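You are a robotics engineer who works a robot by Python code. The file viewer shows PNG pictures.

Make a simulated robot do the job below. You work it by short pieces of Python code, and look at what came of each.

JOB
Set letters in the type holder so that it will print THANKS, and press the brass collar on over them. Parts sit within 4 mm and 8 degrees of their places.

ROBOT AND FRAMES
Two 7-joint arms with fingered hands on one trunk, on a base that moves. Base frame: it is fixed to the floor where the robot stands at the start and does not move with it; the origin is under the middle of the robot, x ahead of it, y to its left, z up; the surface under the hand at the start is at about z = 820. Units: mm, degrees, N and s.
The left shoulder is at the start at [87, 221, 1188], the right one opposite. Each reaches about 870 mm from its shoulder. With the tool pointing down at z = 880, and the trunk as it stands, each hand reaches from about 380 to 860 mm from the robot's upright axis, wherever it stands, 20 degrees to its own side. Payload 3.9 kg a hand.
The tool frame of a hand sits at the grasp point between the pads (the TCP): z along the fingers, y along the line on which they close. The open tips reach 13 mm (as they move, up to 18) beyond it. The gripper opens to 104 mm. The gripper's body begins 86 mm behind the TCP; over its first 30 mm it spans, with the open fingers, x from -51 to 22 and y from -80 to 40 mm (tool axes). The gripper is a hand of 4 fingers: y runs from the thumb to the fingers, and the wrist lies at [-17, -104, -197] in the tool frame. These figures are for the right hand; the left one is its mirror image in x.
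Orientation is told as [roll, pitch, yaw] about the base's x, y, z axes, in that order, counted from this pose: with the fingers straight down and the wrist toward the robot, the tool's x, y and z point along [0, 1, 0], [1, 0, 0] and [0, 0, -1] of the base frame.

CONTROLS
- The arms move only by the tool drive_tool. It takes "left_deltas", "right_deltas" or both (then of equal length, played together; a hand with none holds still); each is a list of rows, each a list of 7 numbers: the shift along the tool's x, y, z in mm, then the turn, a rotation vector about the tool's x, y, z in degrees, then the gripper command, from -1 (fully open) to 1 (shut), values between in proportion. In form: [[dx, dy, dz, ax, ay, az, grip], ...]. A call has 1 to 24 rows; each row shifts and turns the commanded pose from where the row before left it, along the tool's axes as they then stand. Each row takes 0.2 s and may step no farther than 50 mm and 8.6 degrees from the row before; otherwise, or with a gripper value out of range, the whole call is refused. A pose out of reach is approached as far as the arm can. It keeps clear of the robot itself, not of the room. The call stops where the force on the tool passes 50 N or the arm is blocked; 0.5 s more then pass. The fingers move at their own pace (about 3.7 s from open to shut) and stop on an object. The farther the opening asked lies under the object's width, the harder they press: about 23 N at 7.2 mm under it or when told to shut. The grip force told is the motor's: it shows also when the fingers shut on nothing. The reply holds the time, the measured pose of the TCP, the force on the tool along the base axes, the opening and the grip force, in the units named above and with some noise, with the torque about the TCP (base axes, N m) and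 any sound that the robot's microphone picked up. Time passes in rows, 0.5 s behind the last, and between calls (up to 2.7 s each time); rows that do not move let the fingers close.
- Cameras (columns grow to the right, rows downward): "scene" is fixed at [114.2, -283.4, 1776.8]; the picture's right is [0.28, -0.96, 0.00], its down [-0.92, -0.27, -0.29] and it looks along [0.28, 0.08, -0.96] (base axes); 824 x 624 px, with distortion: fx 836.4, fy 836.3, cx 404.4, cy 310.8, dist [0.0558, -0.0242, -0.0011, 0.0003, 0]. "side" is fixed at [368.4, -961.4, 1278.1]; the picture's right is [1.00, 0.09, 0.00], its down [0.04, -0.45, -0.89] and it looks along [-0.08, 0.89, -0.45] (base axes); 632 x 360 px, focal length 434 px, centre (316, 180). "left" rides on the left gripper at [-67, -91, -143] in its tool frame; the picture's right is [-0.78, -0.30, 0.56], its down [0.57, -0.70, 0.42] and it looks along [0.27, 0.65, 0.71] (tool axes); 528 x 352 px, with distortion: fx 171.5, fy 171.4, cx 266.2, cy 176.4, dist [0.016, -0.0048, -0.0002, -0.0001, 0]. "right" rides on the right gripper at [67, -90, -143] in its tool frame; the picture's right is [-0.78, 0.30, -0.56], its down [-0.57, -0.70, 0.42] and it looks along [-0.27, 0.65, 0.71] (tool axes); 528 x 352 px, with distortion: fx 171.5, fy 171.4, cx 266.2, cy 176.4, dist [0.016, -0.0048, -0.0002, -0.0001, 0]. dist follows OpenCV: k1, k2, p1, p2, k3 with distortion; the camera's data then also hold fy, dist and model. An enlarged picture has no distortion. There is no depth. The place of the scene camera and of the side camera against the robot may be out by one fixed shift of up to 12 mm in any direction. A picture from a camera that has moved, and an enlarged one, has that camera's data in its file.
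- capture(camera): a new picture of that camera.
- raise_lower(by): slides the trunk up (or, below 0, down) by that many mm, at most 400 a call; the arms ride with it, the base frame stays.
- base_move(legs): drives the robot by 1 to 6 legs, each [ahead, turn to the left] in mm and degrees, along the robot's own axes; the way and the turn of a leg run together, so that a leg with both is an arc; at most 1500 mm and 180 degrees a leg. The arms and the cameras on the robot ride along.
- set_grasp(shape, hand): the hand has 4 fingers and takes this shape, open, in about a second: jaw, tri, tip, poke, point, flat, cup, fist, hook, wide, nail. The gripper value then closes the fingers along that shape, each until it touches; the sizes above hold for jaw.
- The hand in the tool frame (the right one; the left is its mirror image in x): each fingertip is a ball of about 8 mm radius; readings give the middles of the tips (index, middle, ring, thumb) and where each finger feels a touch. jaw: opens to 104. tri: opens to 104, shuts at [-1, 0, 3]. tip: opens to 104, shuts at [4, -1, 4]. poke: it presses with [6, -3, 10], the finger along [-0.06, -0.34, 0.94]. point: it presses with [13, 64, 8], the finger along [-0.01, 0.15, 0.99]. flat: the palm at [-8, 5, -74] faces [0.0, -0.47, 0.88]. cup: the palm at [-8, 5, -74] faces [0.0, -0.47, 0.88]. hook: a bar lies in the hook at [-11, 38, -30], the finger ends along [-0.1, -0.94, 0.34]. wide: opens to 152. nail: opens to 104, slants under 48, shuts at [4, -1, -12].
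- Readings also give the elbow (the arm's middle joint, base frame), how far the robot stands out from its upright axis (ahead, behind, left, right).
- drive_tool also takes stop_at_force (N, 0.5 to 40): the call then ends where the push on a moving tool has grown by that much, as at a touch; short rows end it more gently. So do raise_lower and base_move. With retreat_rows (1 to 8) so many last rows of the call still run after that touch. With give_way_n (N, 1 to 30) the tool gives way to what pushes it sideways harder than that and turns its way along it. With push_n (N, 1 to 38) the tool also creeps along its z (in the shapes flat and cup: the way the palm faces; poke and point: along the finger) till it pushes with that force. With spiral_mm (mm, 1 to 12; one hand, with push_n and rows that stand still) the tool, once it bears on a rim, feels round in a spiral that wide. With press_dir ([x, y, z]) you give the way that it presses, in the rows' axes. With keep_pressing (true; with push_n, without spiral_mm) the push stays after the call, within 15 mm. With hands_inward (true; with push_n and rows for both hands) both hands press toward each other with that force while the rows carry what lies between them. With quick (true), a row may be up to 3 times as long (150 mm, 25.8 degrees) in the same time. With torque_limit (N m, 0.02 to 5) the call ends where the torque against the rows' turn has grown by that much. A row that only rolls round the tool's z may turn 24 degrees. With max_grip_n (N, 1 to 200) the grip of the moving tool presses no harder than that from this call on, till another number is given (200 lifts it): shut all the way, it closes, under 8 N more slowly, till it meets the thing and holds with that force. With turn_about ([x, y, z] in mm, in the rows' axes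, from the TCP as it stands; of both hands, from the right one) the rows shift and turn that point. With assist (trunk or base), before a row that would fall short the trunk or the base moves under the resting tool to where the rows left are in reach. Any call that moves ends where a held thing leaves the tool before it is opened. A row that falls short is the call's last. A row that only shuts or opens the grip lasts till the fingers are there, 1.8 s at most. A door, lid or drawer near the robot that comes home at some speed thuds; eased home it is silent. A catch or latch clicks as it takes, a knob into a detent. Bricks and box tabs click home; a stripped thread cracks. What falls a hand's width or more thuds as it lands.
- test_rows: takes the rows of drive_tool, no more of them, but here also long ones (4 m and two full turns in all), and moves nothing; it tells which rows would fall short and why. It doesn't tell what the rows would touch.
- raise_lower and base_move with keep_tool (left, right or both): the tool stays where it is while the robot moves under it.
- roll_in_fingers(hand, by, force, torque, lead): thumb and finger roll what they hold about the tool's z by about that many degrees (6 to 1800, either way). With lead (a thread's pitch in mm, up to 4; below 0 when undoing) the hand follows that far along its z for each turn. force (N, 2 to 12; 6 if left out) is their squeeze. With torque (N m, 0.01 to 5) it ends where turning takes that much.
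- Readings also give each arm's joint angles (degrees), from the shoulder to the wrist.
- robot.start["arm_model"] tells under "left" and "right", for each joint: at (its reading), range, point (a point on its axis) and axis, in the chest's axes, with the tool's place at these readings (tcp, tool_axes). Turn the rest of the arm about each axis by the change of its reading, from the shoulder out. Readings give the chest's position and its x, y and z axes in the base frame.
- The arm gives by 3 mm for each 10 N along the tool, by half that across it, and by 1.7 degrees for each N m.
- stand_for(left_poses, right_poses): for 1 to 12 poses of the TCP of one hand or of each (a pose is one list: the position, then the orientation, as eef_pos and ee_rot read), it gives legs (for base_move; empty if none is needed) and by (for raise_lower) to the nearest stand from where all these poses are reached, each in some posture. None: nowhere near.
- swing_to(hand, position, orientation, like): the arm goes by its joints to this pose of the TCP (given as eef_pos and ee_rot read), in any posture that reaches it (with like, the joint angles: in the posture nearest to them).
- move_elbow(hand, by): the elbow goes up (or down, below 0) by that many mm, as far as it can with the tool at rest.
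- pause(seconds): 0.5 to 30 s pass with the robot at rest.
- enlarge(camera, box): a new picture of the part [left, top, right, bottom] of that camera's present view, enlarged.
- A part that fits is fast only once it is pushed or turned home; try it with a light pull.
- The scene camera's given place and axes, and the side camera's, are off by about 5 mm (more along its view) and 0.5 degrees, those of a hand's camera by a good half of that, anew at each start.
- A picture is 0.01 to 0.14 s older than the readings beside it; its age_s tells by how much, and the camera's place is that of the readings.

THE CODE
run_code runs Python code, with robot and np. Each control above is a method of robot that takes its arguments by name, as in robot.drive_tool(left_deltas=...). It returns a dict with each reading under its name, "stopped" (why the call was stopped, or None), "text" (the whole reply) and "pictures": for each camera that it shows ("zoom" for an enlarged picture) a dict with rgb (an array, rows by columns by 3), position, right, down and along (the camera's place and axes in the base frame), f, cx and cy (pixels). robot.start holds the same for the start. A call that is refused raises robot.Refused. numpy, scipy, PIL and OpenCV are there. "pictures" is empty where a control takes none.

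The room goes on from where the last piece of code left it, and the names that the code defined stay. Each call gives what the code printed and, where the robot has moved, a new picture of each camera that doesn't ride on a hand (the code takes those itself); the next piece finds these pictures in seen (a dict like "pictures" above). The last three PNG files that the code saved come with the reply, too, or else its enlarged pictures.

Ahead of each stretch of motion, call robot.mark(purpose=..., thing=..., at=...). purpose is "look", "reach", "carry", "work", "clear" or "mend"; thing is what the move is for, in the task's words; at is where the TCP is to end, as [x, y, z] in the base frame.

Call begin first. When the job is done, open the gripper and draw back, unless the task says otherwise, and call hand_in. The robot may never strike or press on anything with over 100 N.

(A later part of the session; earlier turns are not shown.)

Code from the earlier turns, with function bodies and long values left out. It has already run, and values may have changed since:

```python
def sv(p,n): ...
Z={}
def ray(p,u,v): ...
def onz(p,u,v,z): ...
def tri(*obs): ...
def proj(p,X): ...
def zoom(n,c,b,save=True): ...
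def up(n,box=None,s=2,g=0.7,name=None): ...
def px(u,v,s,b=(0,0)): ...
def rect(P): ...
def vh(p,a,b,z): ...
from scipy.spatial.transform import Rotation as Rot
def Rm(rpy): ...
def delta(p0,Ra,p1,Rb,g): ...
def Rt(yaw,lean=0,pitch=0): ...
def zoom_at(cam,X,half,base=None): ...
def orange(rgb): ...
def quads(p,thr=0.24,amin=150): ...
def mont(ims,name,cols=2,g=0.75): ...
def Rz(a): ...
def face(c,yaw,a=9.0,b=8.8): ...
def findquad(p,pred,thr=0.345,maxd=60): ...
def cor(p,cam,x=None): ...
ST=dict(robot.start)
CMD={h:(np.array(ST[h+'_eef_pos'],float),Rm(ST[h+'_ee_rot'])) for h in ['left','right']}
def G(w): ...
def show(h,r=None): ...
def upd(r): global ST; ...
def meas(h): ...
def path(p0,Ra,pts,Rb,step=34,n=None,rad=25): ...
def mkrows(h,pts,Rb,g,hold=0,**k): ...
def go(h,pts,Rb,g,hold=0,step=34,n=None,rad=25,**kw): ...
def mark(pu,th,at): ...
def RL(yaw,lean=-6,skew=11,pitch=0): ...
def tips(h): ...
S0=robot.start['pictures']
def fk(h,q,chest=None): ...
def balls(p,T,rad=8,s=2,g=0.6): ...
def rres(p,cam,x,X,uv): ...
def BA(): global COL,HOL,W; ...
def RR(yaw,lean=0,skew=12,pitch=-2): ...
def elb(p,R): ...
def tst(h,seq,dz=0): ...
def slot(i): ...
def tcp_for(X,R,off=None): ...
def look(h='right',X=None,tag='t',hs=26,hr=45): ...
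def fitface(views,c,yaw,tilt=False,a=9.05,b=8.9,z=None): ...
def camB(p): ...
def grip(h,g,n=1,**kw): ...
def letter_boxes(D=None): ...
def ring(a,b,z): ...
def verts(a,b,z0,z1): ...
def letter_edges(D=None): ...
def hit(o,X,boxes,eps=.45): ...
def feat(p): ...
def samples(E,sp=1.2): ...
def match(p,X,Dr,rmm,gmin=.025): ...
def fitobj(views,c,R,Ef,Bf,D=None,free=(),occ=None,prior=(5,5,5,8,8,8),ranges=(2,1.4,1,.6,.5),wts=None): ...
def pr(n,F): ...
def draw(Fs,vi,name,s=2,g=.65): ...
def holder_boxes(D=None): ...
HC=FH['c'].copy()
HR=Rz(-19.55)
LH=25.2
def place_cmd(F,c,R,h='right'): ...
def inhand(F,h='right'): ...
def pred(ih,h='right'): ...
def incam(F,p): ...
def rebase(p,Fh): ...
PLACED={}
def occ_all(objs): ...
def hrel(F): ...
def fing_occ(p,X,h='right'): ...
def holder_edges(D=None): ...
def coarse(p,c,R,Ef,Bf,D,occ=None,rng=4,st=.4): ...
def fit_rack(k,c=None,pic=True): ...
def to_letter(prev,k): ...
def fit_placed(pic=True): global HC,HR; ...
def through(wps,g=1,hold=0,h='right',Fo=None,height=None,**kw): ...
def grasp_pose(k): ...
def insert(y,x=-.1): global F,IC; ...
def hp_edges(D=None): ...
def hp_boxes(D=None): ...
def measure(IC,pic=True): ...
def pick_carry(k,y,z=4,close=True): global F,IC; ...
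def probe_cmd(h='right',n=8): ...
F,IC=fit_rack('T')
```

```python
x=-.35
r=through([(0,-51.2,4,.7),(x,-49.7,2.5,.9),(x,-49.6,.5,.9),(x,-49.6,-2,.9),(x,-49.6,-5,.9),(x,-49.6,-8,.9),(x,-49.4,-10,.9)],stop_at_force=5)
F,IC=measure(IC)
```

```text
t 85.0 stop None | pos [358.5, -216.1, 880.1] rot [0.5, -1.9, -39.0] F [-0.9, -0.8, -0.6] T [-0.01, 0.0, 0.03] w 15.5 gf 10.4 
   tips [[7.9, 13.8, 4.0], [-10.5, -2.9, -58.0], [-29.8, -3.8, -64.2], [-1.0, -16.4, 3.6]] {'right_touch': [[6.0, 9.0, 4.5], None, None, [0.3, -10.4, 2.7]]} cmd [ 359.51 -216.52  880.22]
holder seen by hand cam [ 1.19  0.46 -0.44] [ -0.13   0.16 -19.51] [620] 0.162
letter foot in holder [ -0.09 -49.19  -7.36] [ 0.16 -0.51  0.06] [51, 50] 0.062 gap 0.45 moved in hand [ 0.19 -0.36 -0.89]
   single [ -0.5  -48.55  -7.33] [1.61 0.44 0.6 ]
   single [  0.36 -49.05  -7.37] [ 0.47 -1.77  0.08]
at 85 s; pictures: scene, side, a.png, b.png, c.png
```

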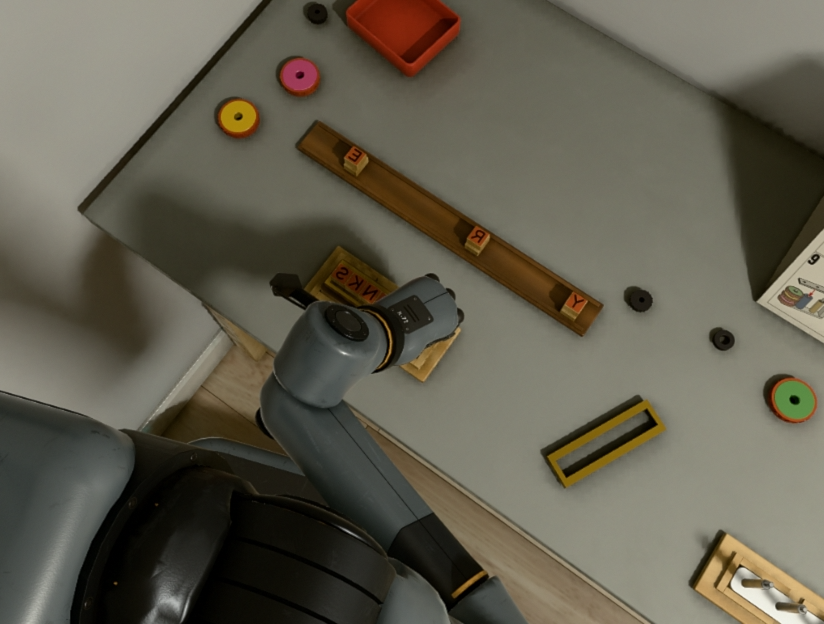

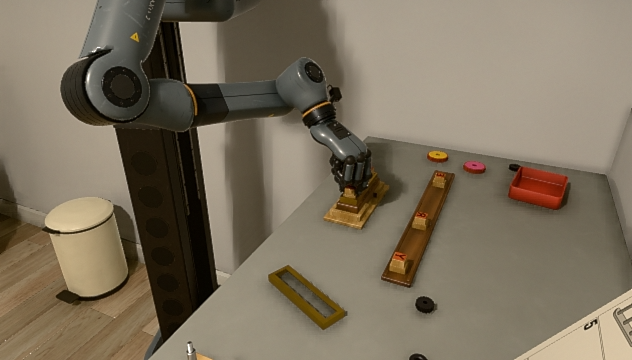

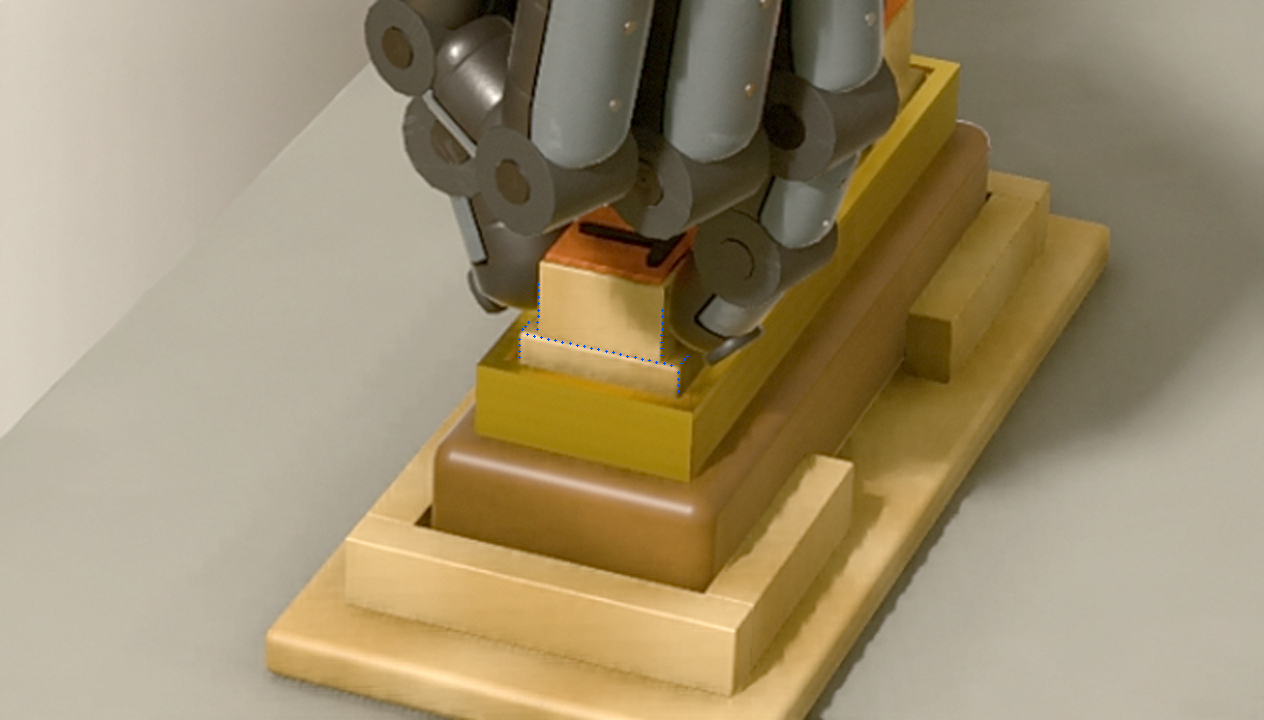

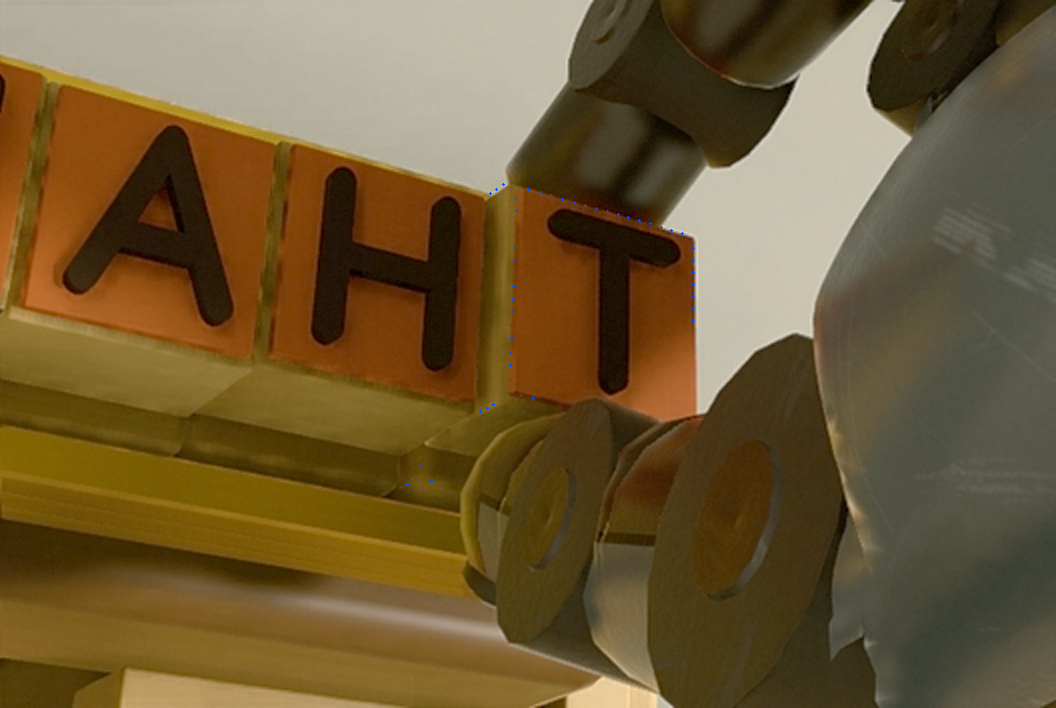

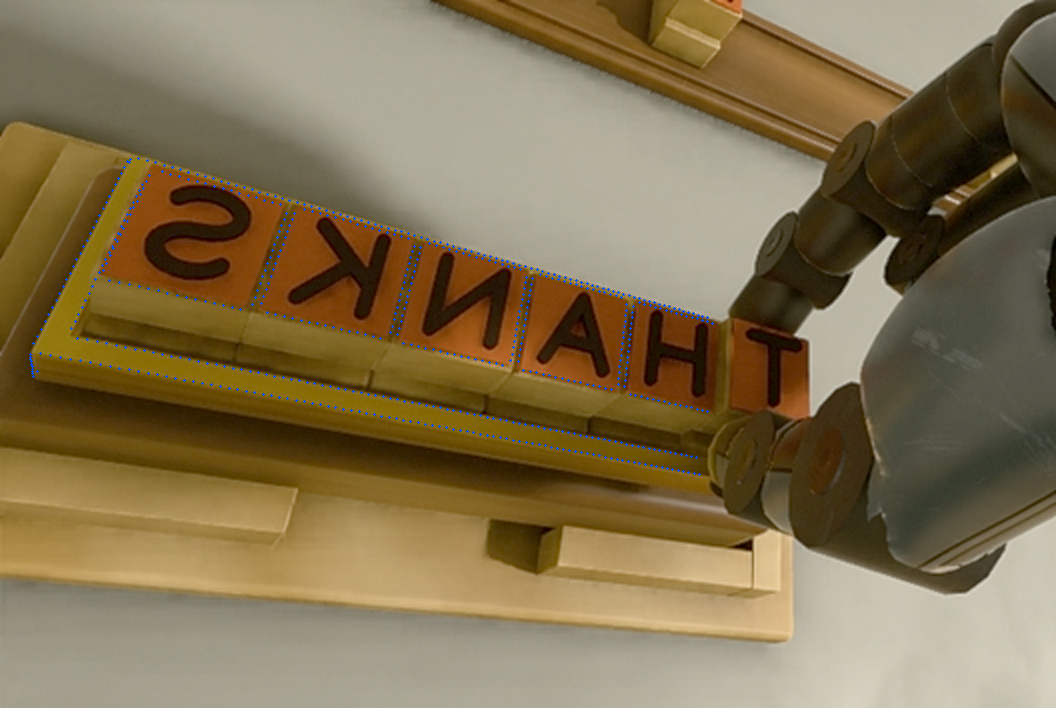

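```python
r=through([(-.1,-49.5,-9,0),(-.1,-49.5,-10.2,0)],stop_at_force=4)
p0=CMD['right'][0]
mark('clear','letter T',p0+[0,-45,60]);grip('right',G(32))
r=go('right',[p0+[0,0,42],p0+[0,-45,60]],Rm([0,-1,-25]),G(32),step=32,rad=18)
PLACED['T']=(HC+HR@[0,-49.3,-11.4+LH],HR)
CD=dict(ox=19.75,oy=67.3,ix=11.05,iy=61.7,h=11.6,t=2.0)
def collar_edges(D=None):
    D=D or CD
    return np.array(ring(D['ox'],D['oy'],0)+ring(D['ix'],D['iy'],0)+ring(D['ox'],D['oy'],-D['h'])+verts(D['ox'],D['oy'],0,-D['h']),float)
def collar_boxes(D=None):
    D=D or CD;return [((-D['ox'],-D['oy'],-D['h']),(D['ox'],D['oy'],0))]
a=cor(Z['c'],'scene');b=cor(zoom_at('side',COL[:3]-[0,0,4],36,cor(S0['side'],'side')),'side')
FC=fitobj([a,b],COL[:3],Rz(COL[3]),collar_edges,collar_boxes,CD,free=('ox','oy','ix','iy','h'),prior=(3,3,3,.1,.1,3),ranges=(1,.6,.5));pr('collar',FC);print({a:round(float(b),2) for a,b in FC['D'].items()})
draw([FC],1,'b')
Z['e']=zoom_at('side',HC+[0,0,3],28,cor(S0['side'],'side'));up('e')
RC=RL(FC['e'][2],0,0,-1.5);pc=FC['c']-[0,0,3]-RC@[-.5,-1,3.5]
print(pc,robot.test_rows(right_deltas=mkrows('right',[pc+[25,30,75],pc+[0,0,14]],RC,G(52),rad=60)[0])['text'])
```

```text
t 86.2 stop stopped in row 2 (right hand): the force on the tool changed by as much as was asked; the commanded pose now lies on the row's line, as far along as the tool got | pos [358.7, -217.2, 879.2] rot [0.6, -1.9, -39.0] F [-0.9, 0.0, 0.6] T [0.0, 0.02, 0.02] w 15.4 gf 10.3 
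   tips [[7.9, 13.8, 4.0], [-10.5, -2.9, -58.0], [-29.8, -3.8, -64.2], [-1.0, -16.4, 3.6]] {'right_touch': [[5.9, 8.5, 3.7], None, None, [0.7, -10.8, 2.7]]} cmd [ 358.7 -217.2  879.2]
t 87.8 stop None | pos [359.0, -217.2, 879.0] rot [0.6, -1.9, -39.0] F [0.2, -0.5, 0.2] T [0.01, 0.08, 0.01] w 31.1 gf 0.0 
   tips [[9.1, 23.0, 4.1], [-11.0, -3.3, -45.9], [-30.4, -6.6, -53.5], [-0.6, -25.3, 3.4]] {'left_mean force': [-0.02, -0.09, 0.07], 'right_mean force': [0.09, -0.14, 0.24]} cmd [ 358.7 -217.2  879.2]
t 89.1 stop None | pos [357.4, -260.9, 939.3] rot [0.0, -0.9, -24.9] F [0.7, 0.0, -0.5] T [-0.01, 0.0, -0.02] w 31.1 gf 0.1 
   tips [[9.1, 23.0, 4.1], [-11.0, -3.3, -45.9], [-30.4, -6.6, -53.5], [-0.6, -25.3, 3.4]] {} cmd [ 358.7 -262.2  939.2]
collar [ 295.53 -459.12  833.34] [ 0.07  0.22 45.18] [820, 696] 0.057
{'ox': 19.93, 'oy': 67.21, 'ix': 11.12, 'iy': 61.44, 'h': 11.84, 't': 2.0}
[ 295.81 -458.12  833.86] every row is in reach
right fingertips at the last pose, as now bent (base frame): [[305.0, -434.0, 845.0], [300.0, -468.0, 894.0], [311.0, -484.0, 902.0], [278.0, -475.0, 844.0]]
at 89 s; pictures: scene, side, b.png, e_u.png
```

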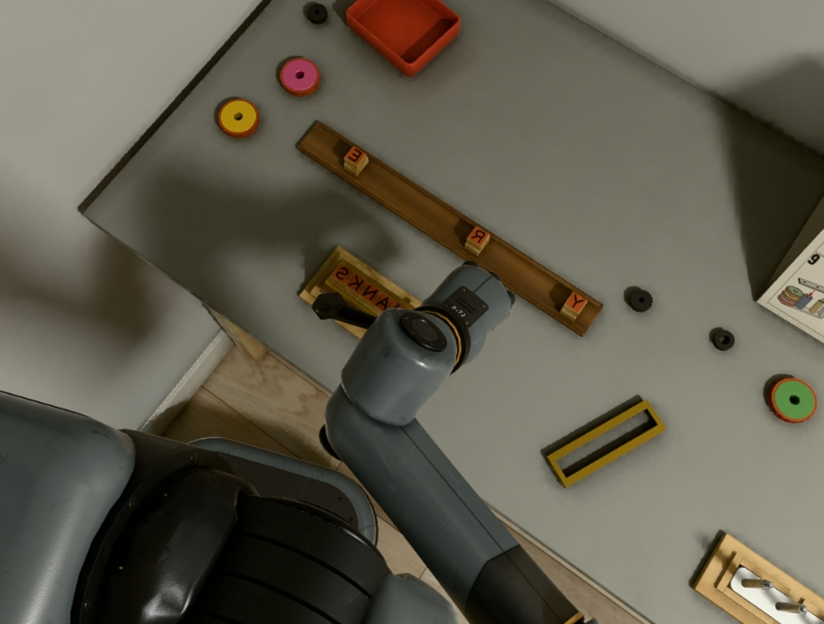

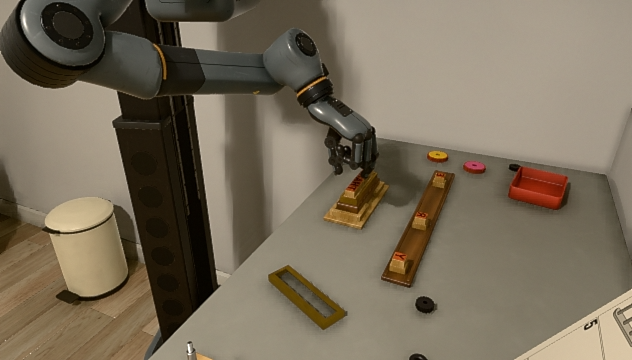

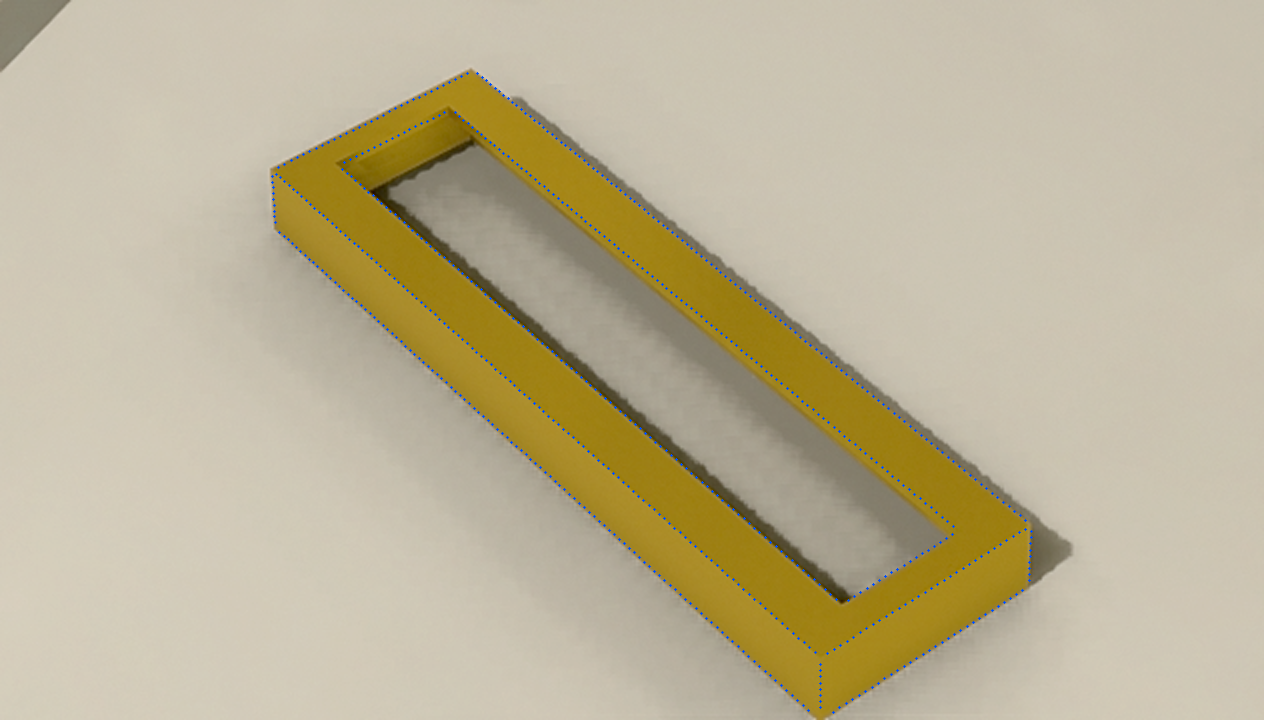

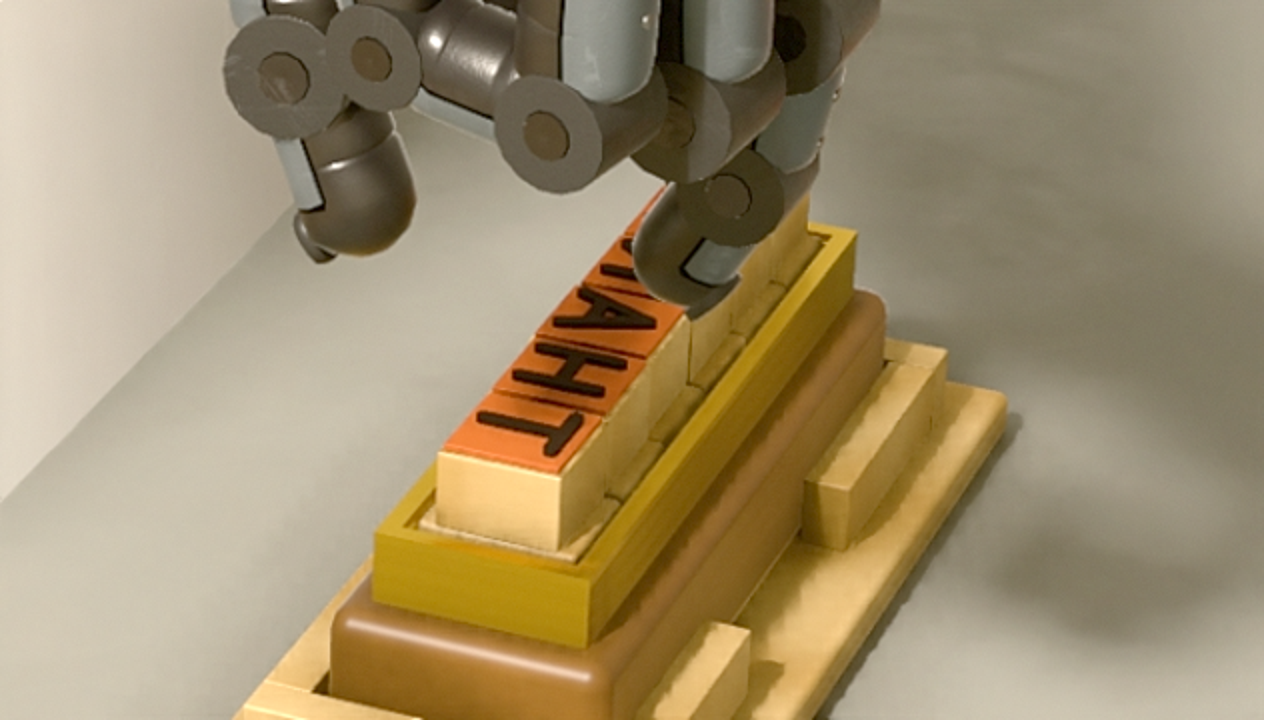

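```python
CD.update(ox=19.9,oy=67.35,ix=11.1,iy=61.6,h=11.8)
mark('reach','brass collar',pc)
upd(robot.set_grasp(shape='tri',hand='right'));show('right');print(probe_cmd())
pts=[pc+[22,35,70],pc+[0,0,16]]
t=robot.test_rows(right_deltas=mkrows('right',pts,RC,G(54),rad=50)[0])['text'];print(t)
if t.startswith('every'):
    r=go('right',pts,RC,G(54),rad=50,hold=1);print(r['right_joint angles'],r['right_elbow'])
    look(X=FC['c']+[0,0,5],hs=36,hr=70);T=tips('right');print((T-FC['c'])@Rz(FC['e'][2]))
    fit_placed()
```

```text
t 90.0 stop None | pos [357.8, -261.4, 938.8] rot [-0.1, -0.9, -25.1] F [0.7, 0.6, -0.2] T [0.0, 0.02, -0.02] w 95.7 gf 0.1 
   tips [[11.6, 56.8, 2.6], [-10.9, 54.1, 4.1], [-30.4, -6.6, -53.5], [-0.1, -60.2, 0.6]] {} cmd [ 358.7 -262.2  939.2]
[ 1.08  0.8  -0.4 ]
every row is in reach
right fingertips at the last pose, as now bent (base frame): [[328.0, -407.0, 848.0], [344.0, -424.0, 847.0], [311.0, -484.0, 904.0], [253.0, -500.0, 847.0]]
Traceback (most recent call last):
  File "code50", line 8, in <module>
    r=go('right',pts,RC,G(54),rad=50,hold=1);print(r['right_joint angles'],r['right_elbow'])
  File "code11", line 34, in go
    r=robot.drive_tool(**{h+'_deltas':rows},**kw);upd(r);CMD[h]=end
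Refused: row 8 steps farther than a row can; nothing moved
at 90 s; pictures: scene, side
```

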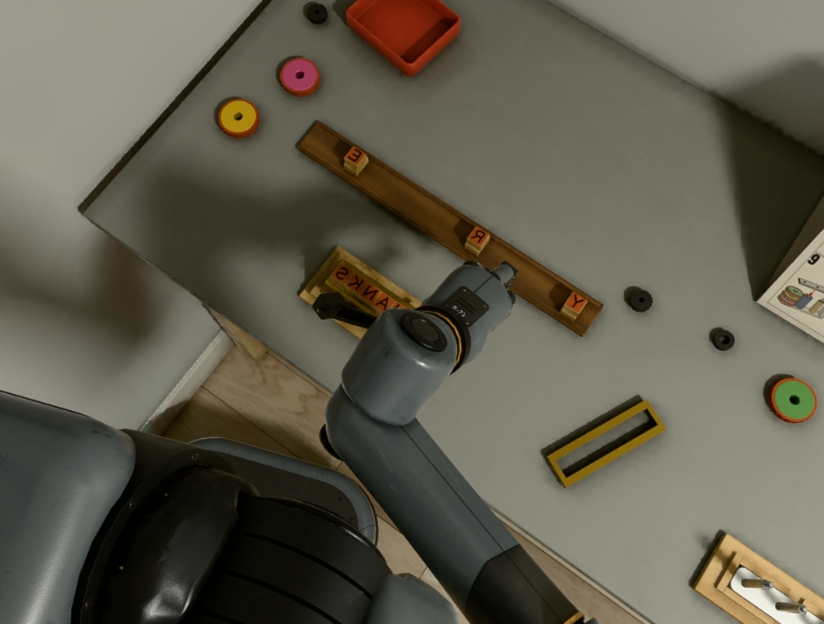

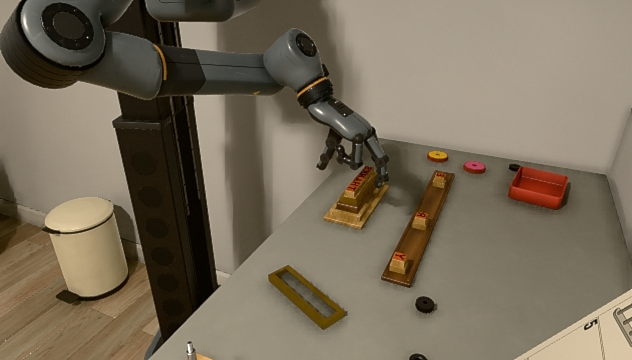

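```python
def go2(h,pts,Rb,g,n,f0=0,f1=1,rad=40,hold=1,**kw):
    p,Ra=CMD[h];R=Ra;rows=[];rv=Rot.from_matrix(Ra.T@Rb).as_rotvec()
    for i,(q,_) in enumerate(path(p,Ra,pts,Rb,n=n,rad=rad)):
        t=np.clip(((i+1)/n-f0)/(f1-f0),0,1);s=.5*t+.5*(3*t*t-2*t**3);Q=Ra@Rot.from_rotvec(rv*s).as_matrix()
        rows.append(delta(p,R,q,Q,g));p,R=q,Q
    t=robot.test_rows(**{h+'_deltas':rows})['text'].split('\n')[0];print(t,np.linalg.norm(np.array(rows)[:,:3],axis=1).max(),np.linalg.norm(np.array(rows)[:,3:6],axis=1).max())
    if not t.startswith('every'): return None
    r=robot.drive_tool(**{h+'_deltas':rows+[[0,0,0,0,0,0,g]]*hold},**kw);upd(r);CMD[h]=(p,R)
    if r['stopped']: CMD[h]=meas(h)
    show(h);print(r[h+'_joint angles'],r[h+'_elbow']);return r
r=go2('right',pts,RC,G(54),15,0,.92,rad=50)
if r:
    look(X=FC['c']+[0,0,5],hs=36,hr=70);T=tips('right');print((T-FC['c'])@Rz(FC['e'][2]))
    fit_placed()
```

```text
every row is in reach 21.441841603334183 6.337440116953844
t 93.3 stop None | pos [294.3, -457.5, 850.5] rot [-0.3, -1.5, 45.2] F [0.2, -0.2, -0.6] T [0.01, 0.02, -0.02] w 54.0 gf 0.1 
   tips [[10.5, 34.1, 4.3], [-11.2, 35.2, 4.4], [-30.4, -6.6, -53.5], [-0.1, -36.1, 3.5]] {} cmd [ 295.81 -458.12  849.86]
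[-36.9, 81.0, -21.5, 91.2, -22.5, 30.2, 59.8] [-2.0, -502.2, 1298.0]
[[ 34.48  12.5   13.7 ]
 [ 35.59  -9.2   13.74]
 [ -7.71 -28.11  70.63]
 [-35.71   1.88  12.72]]
holder moved [ 0.02 -0.01 -0.  ] [  0.    -0.   -19.54] [411, 205] 0.069
S [ -0.4   50.84 -11.25] [-0.01  0.8   0.34] [90, 75] 0.035
K [ -0.33  30.6  -11.3 ] [0.31 0.83 0.06] [64, 60] 0.032
N [ -0.36  10.71 -11.36] [-0.25  0.71 -0.1 ] [61, 45] 0.026
A [ -0.28  -9.14 -11.2 ] [ 0.32 -0.17  0.02] [90, 61] 0.052
H [ -0.15 -29.52 -11.42] [-0.75  0.68  0.05] [76, 60] 0.035
T [ -0.12 -49.64 -11.42] [-0.33  0.83 -0.69] [136, 116] 0.069
at 93 s; pictures: scene, side, t_side.png, t_right.png, c.png
```

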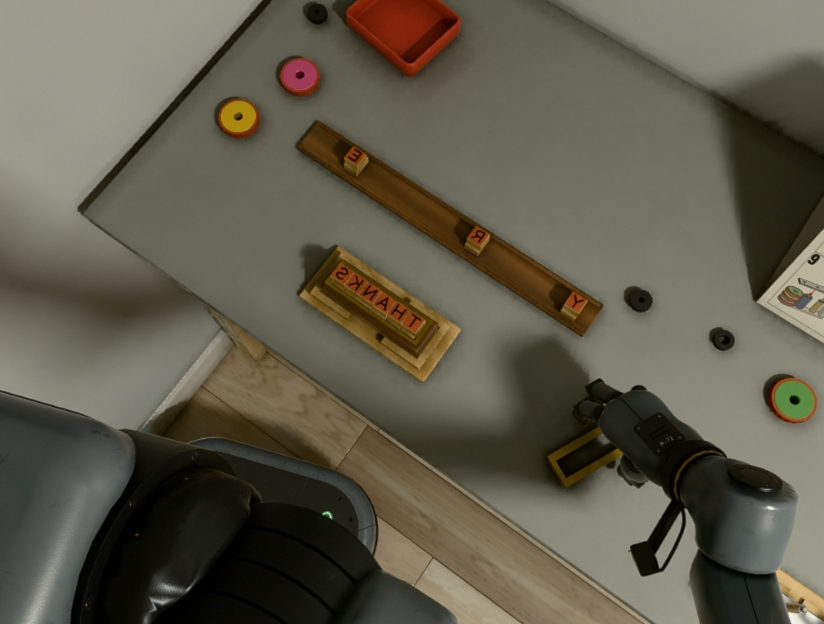

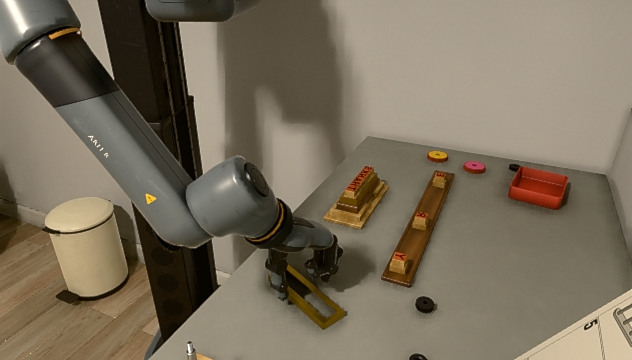

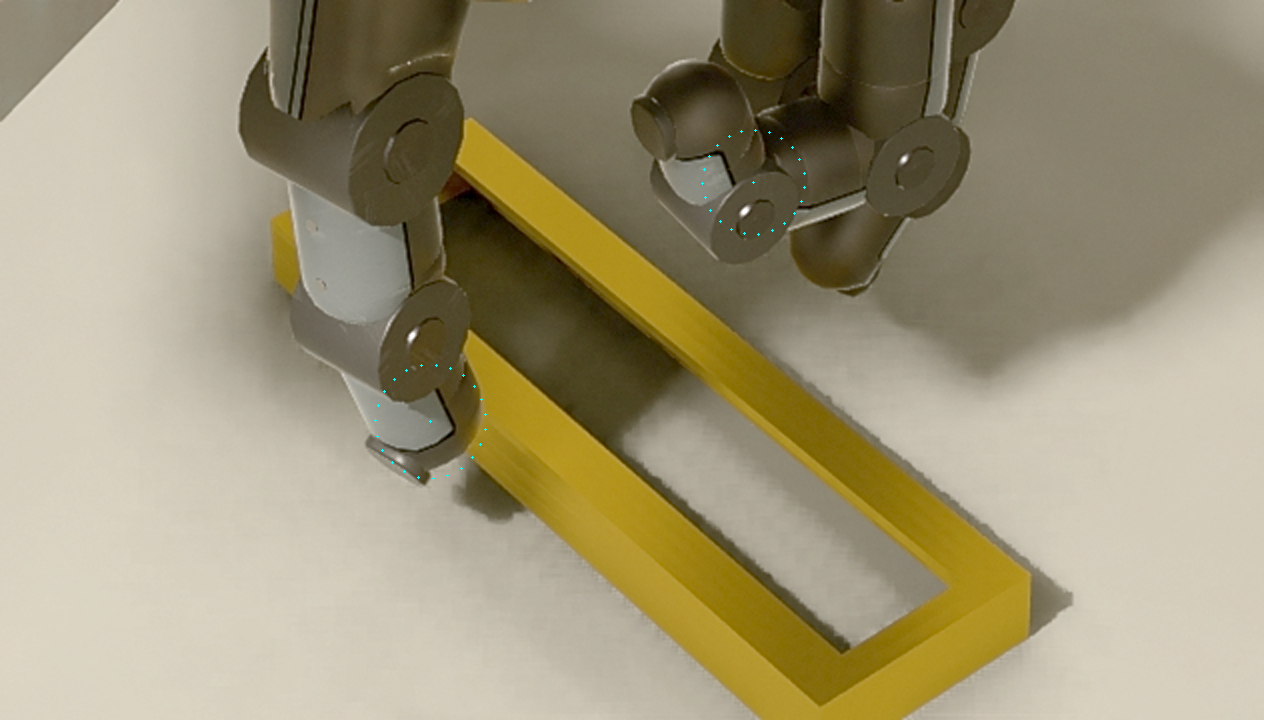

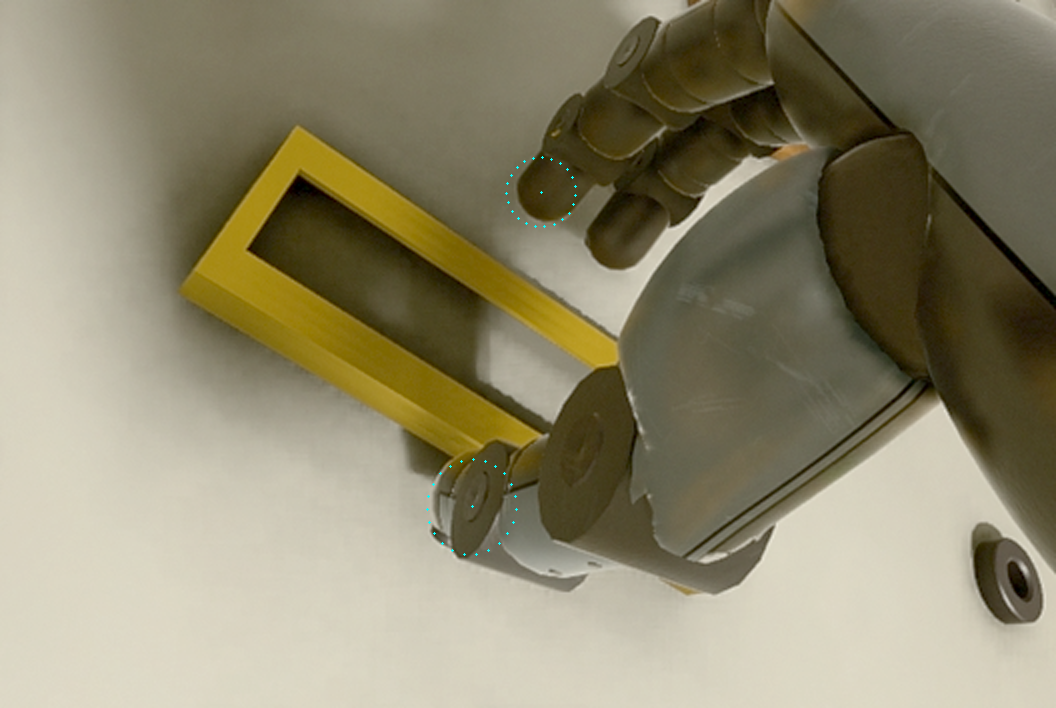

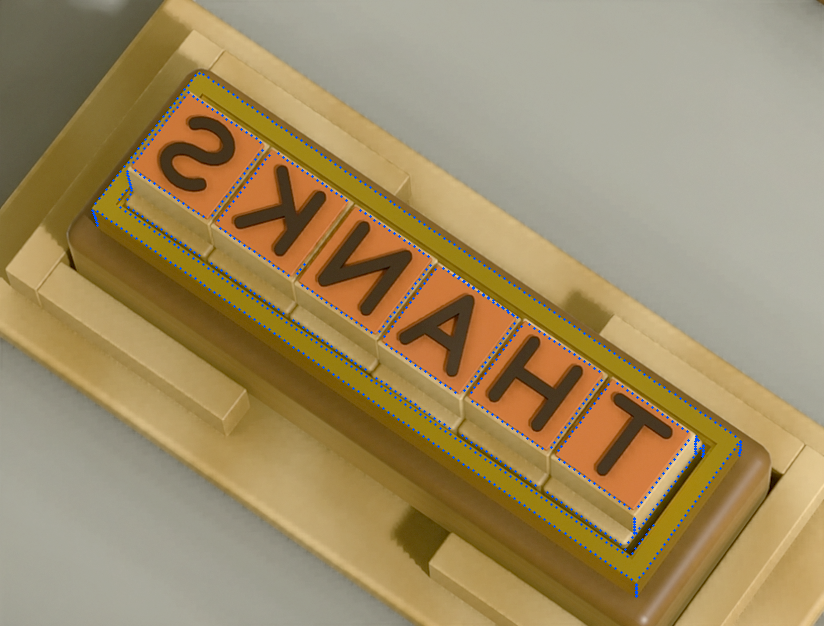

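```python
p0=CMD['right'][0];Rc=Rz(FC['e'][2])
def steps(ds,g,h='right',hold=0,**kw):
    p,R=CMD[h];p0=p;rows=[]
    for d in ds: q=p0+np.array(d,float);rows.append(delta(p,R,q,R,g));p=q
    r=robot.drive_tool(**{h+'_deltas':rows+[[0,0,0,0,0,0,g]]*hold},**kw);upd(r);CMD[h]=(p,R)
    if r['stopped'] or 'push_n' in kw: CMD[h]=(meas(h)[0],R)
    show(h);return r
r=steps([Rc@[0,-.4,-4],Rc@[0,-.8,-9],Rc@[0,-.8,-13],Rc@[0,-.8,-15],Rc@[0,-.8,-16.2],Rc@[0,-.8,-17.2],Rc@[0,-.8,-18.2],Rc@[0,-.8,-19]],G(54),stop_at_force=3)
look(X=FC['c'],hs=36,hr=70);T=tips('right');print((T-FC['c'])@Rc)
```

```text
t 95.5 stop stopped in row 8 (right hand): the force on the tool changed by as much as was asked; the commanded pose now lies on the row's line, as far along as the tool got | pos [296.2, -459.0, 833.9] rot [-0.3, -1.4, 45.1] F [-0.1, -0.1, -0.3] T [-0.03, -0.03, 0.0] w 52.7 gf 0.0 
   tips [[10.5, 34.1, 4.3], [-11.2, 35.2, 4.4], [-30.4, -6.6, -53.5], [0.0, -35.2, 1.4]] {} cmd [ 296.2 -459.   833.9]
[[ 34.77  10.04  -2.96]
 [ 35.84 -11.67  -2.92]
 [ -7.39 -30.5   54.04]
 [-34.6   -0.35  -1.7 ]]
at 96 s; pictures: scene, side, t_side.png, t_right.png
```

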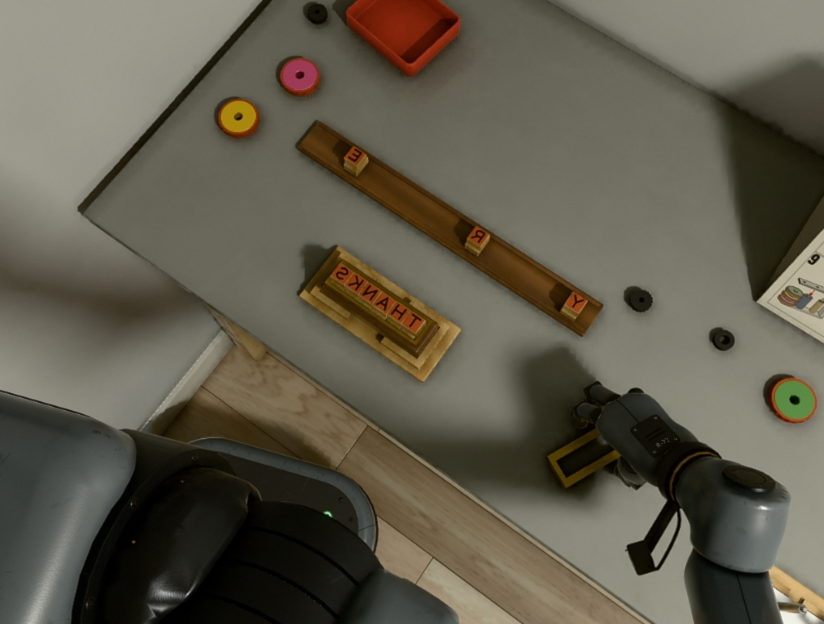

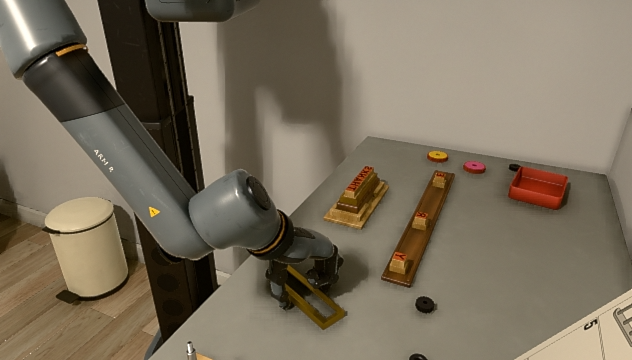

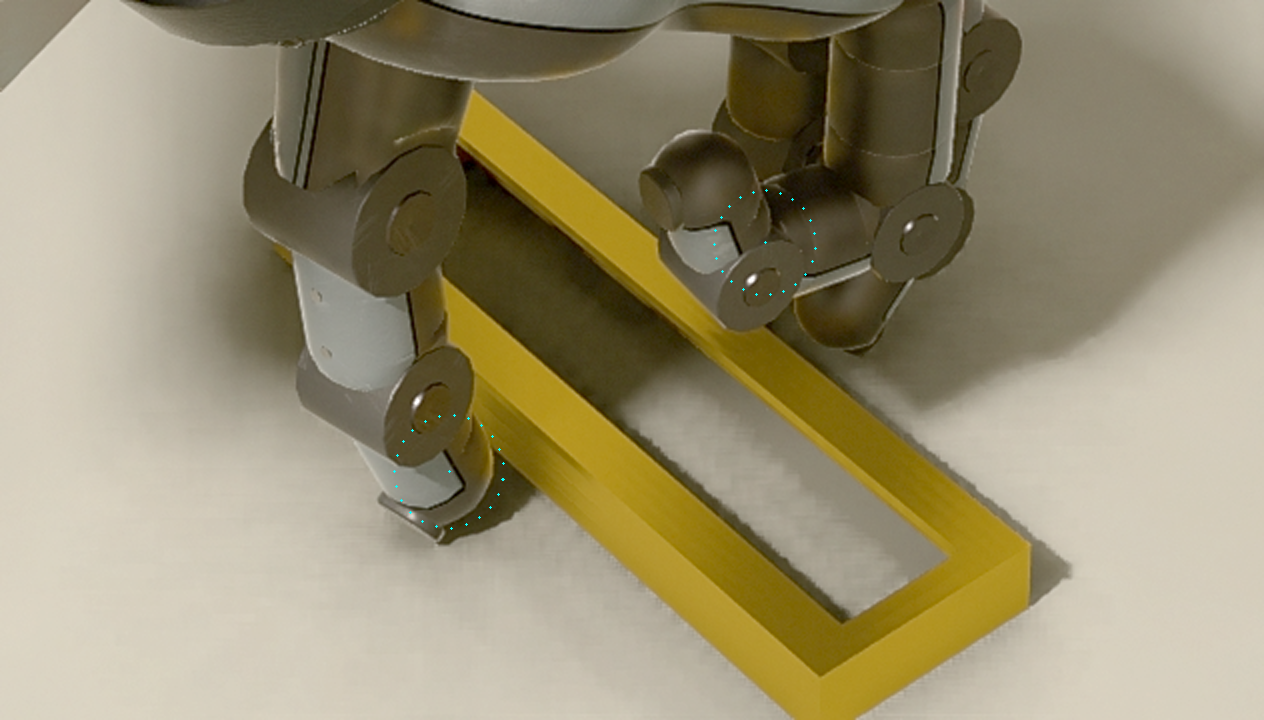

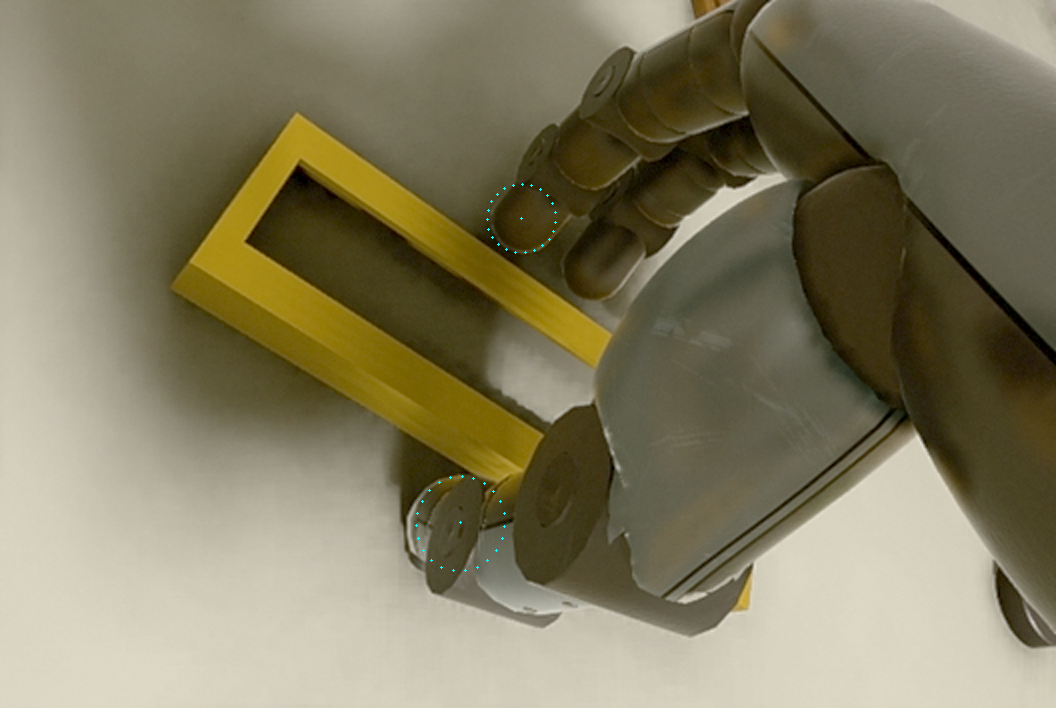

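```python
r=grip('right',1,max_grip_n=14)
def _fo(p,X,h='right'):
    pm,R=meas(h);T=np.array(ST[h+'_fingertips']);sp=[]
    for a,b,r0,r1 in [(T[3],T[3]+[0,-5,-22],9.5,12),(T[3]+[0,-5,-22],np.array([0,-36,-62.]),13,18),(T[0],T[0]+[1,15,-30],8.5,11),(T[1],T[1]+[0,15,-30],8.5,11),(np.array([-32,24,-30.]),np.array([-30,-7,-38.]),11,11),(np.array([-32,24,-30.]),np.array([-32,28,-80.]),12,12),(T[2],np.array([-30,-7,-38.]),10,11)]:
        sp+=[(pm+R@(a+(b-a)*t),r0+(r1-r0)*t) for t in np.linspace(0,1,7)]
    o=p['position'];d=X-o;L=np.linalg.norm(d,axis=1);d=d/L[:,None];out=np.zeros(len(X),bool)
    for c,r in sp:
        t=d@(c-o);dd=np.linalg.norm(np.cross(d,c-o),axis=1);out|=(dd<r)&(t-np.sqrt(np.maximum(0,r*r-dd*dd))<L)
    return out
look(X=FC['c'],hs=38,hr=70)
cs,cr=cor(Z['t_side'],'side'),cor(Z['t_right'],'right')
F1=fitobj([cs],coarse(cs,FC['c'],Rc,collar_edges,collar_boxes,CD,fing_occ),Rc,collar_edges,collar_boxes,CD,occ=fing_occ,prior=(1,1,1,4,4,4));pr('side',F1)
F2=fitobj([cr],coarse(cr,F1['c'],F1['R'],collar_edges,collar_boxes,CD,fing_occ),F1['R'],collar_edges,collar_boxes,CD,occ=fing_occ,prior=(1,1,1,4,4,4));pr('hand',F2)
draw([F1],0,'a');draw([F2],0,'b');ICc=incam(F2,cr)
```

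```text
t 97.2 stop None | pos [296.3, -458.7, 834.3] rot [-0.3, -1.4, 45.1] F [0.7, 0.6, 0.3] T [-0.02, 0.01, -0.06] w 32.9 gf 13.8 
   tips [[9.1, 23.1, 3.8], [-11.3, 24.4, 3.9], [-29.4, -6.7, -60.0], [0.8, -27.4, 3.3]] {'left_mean force': [0.11, -0.11, 0.19], 'right_mean force': [-0.1, -0.1, 1.04], 'right_touch': [[9.0, 18.4, 3.8], [-11.0, 18.4, 4.0], None, [0.2, -22.0, 3.3]]} cmd [ 296.2 -459.   833.9]
side [ 294.75 -460.64  834.19] [-0.03  0.38 45.07] [426] 0.074
hand [ 295.94 -462.31  834.49] [ 0.76  0.92 45.54] [376] 0.094
at 97 s; pictures: scene, side, t_right.png, a.png, b.png
```

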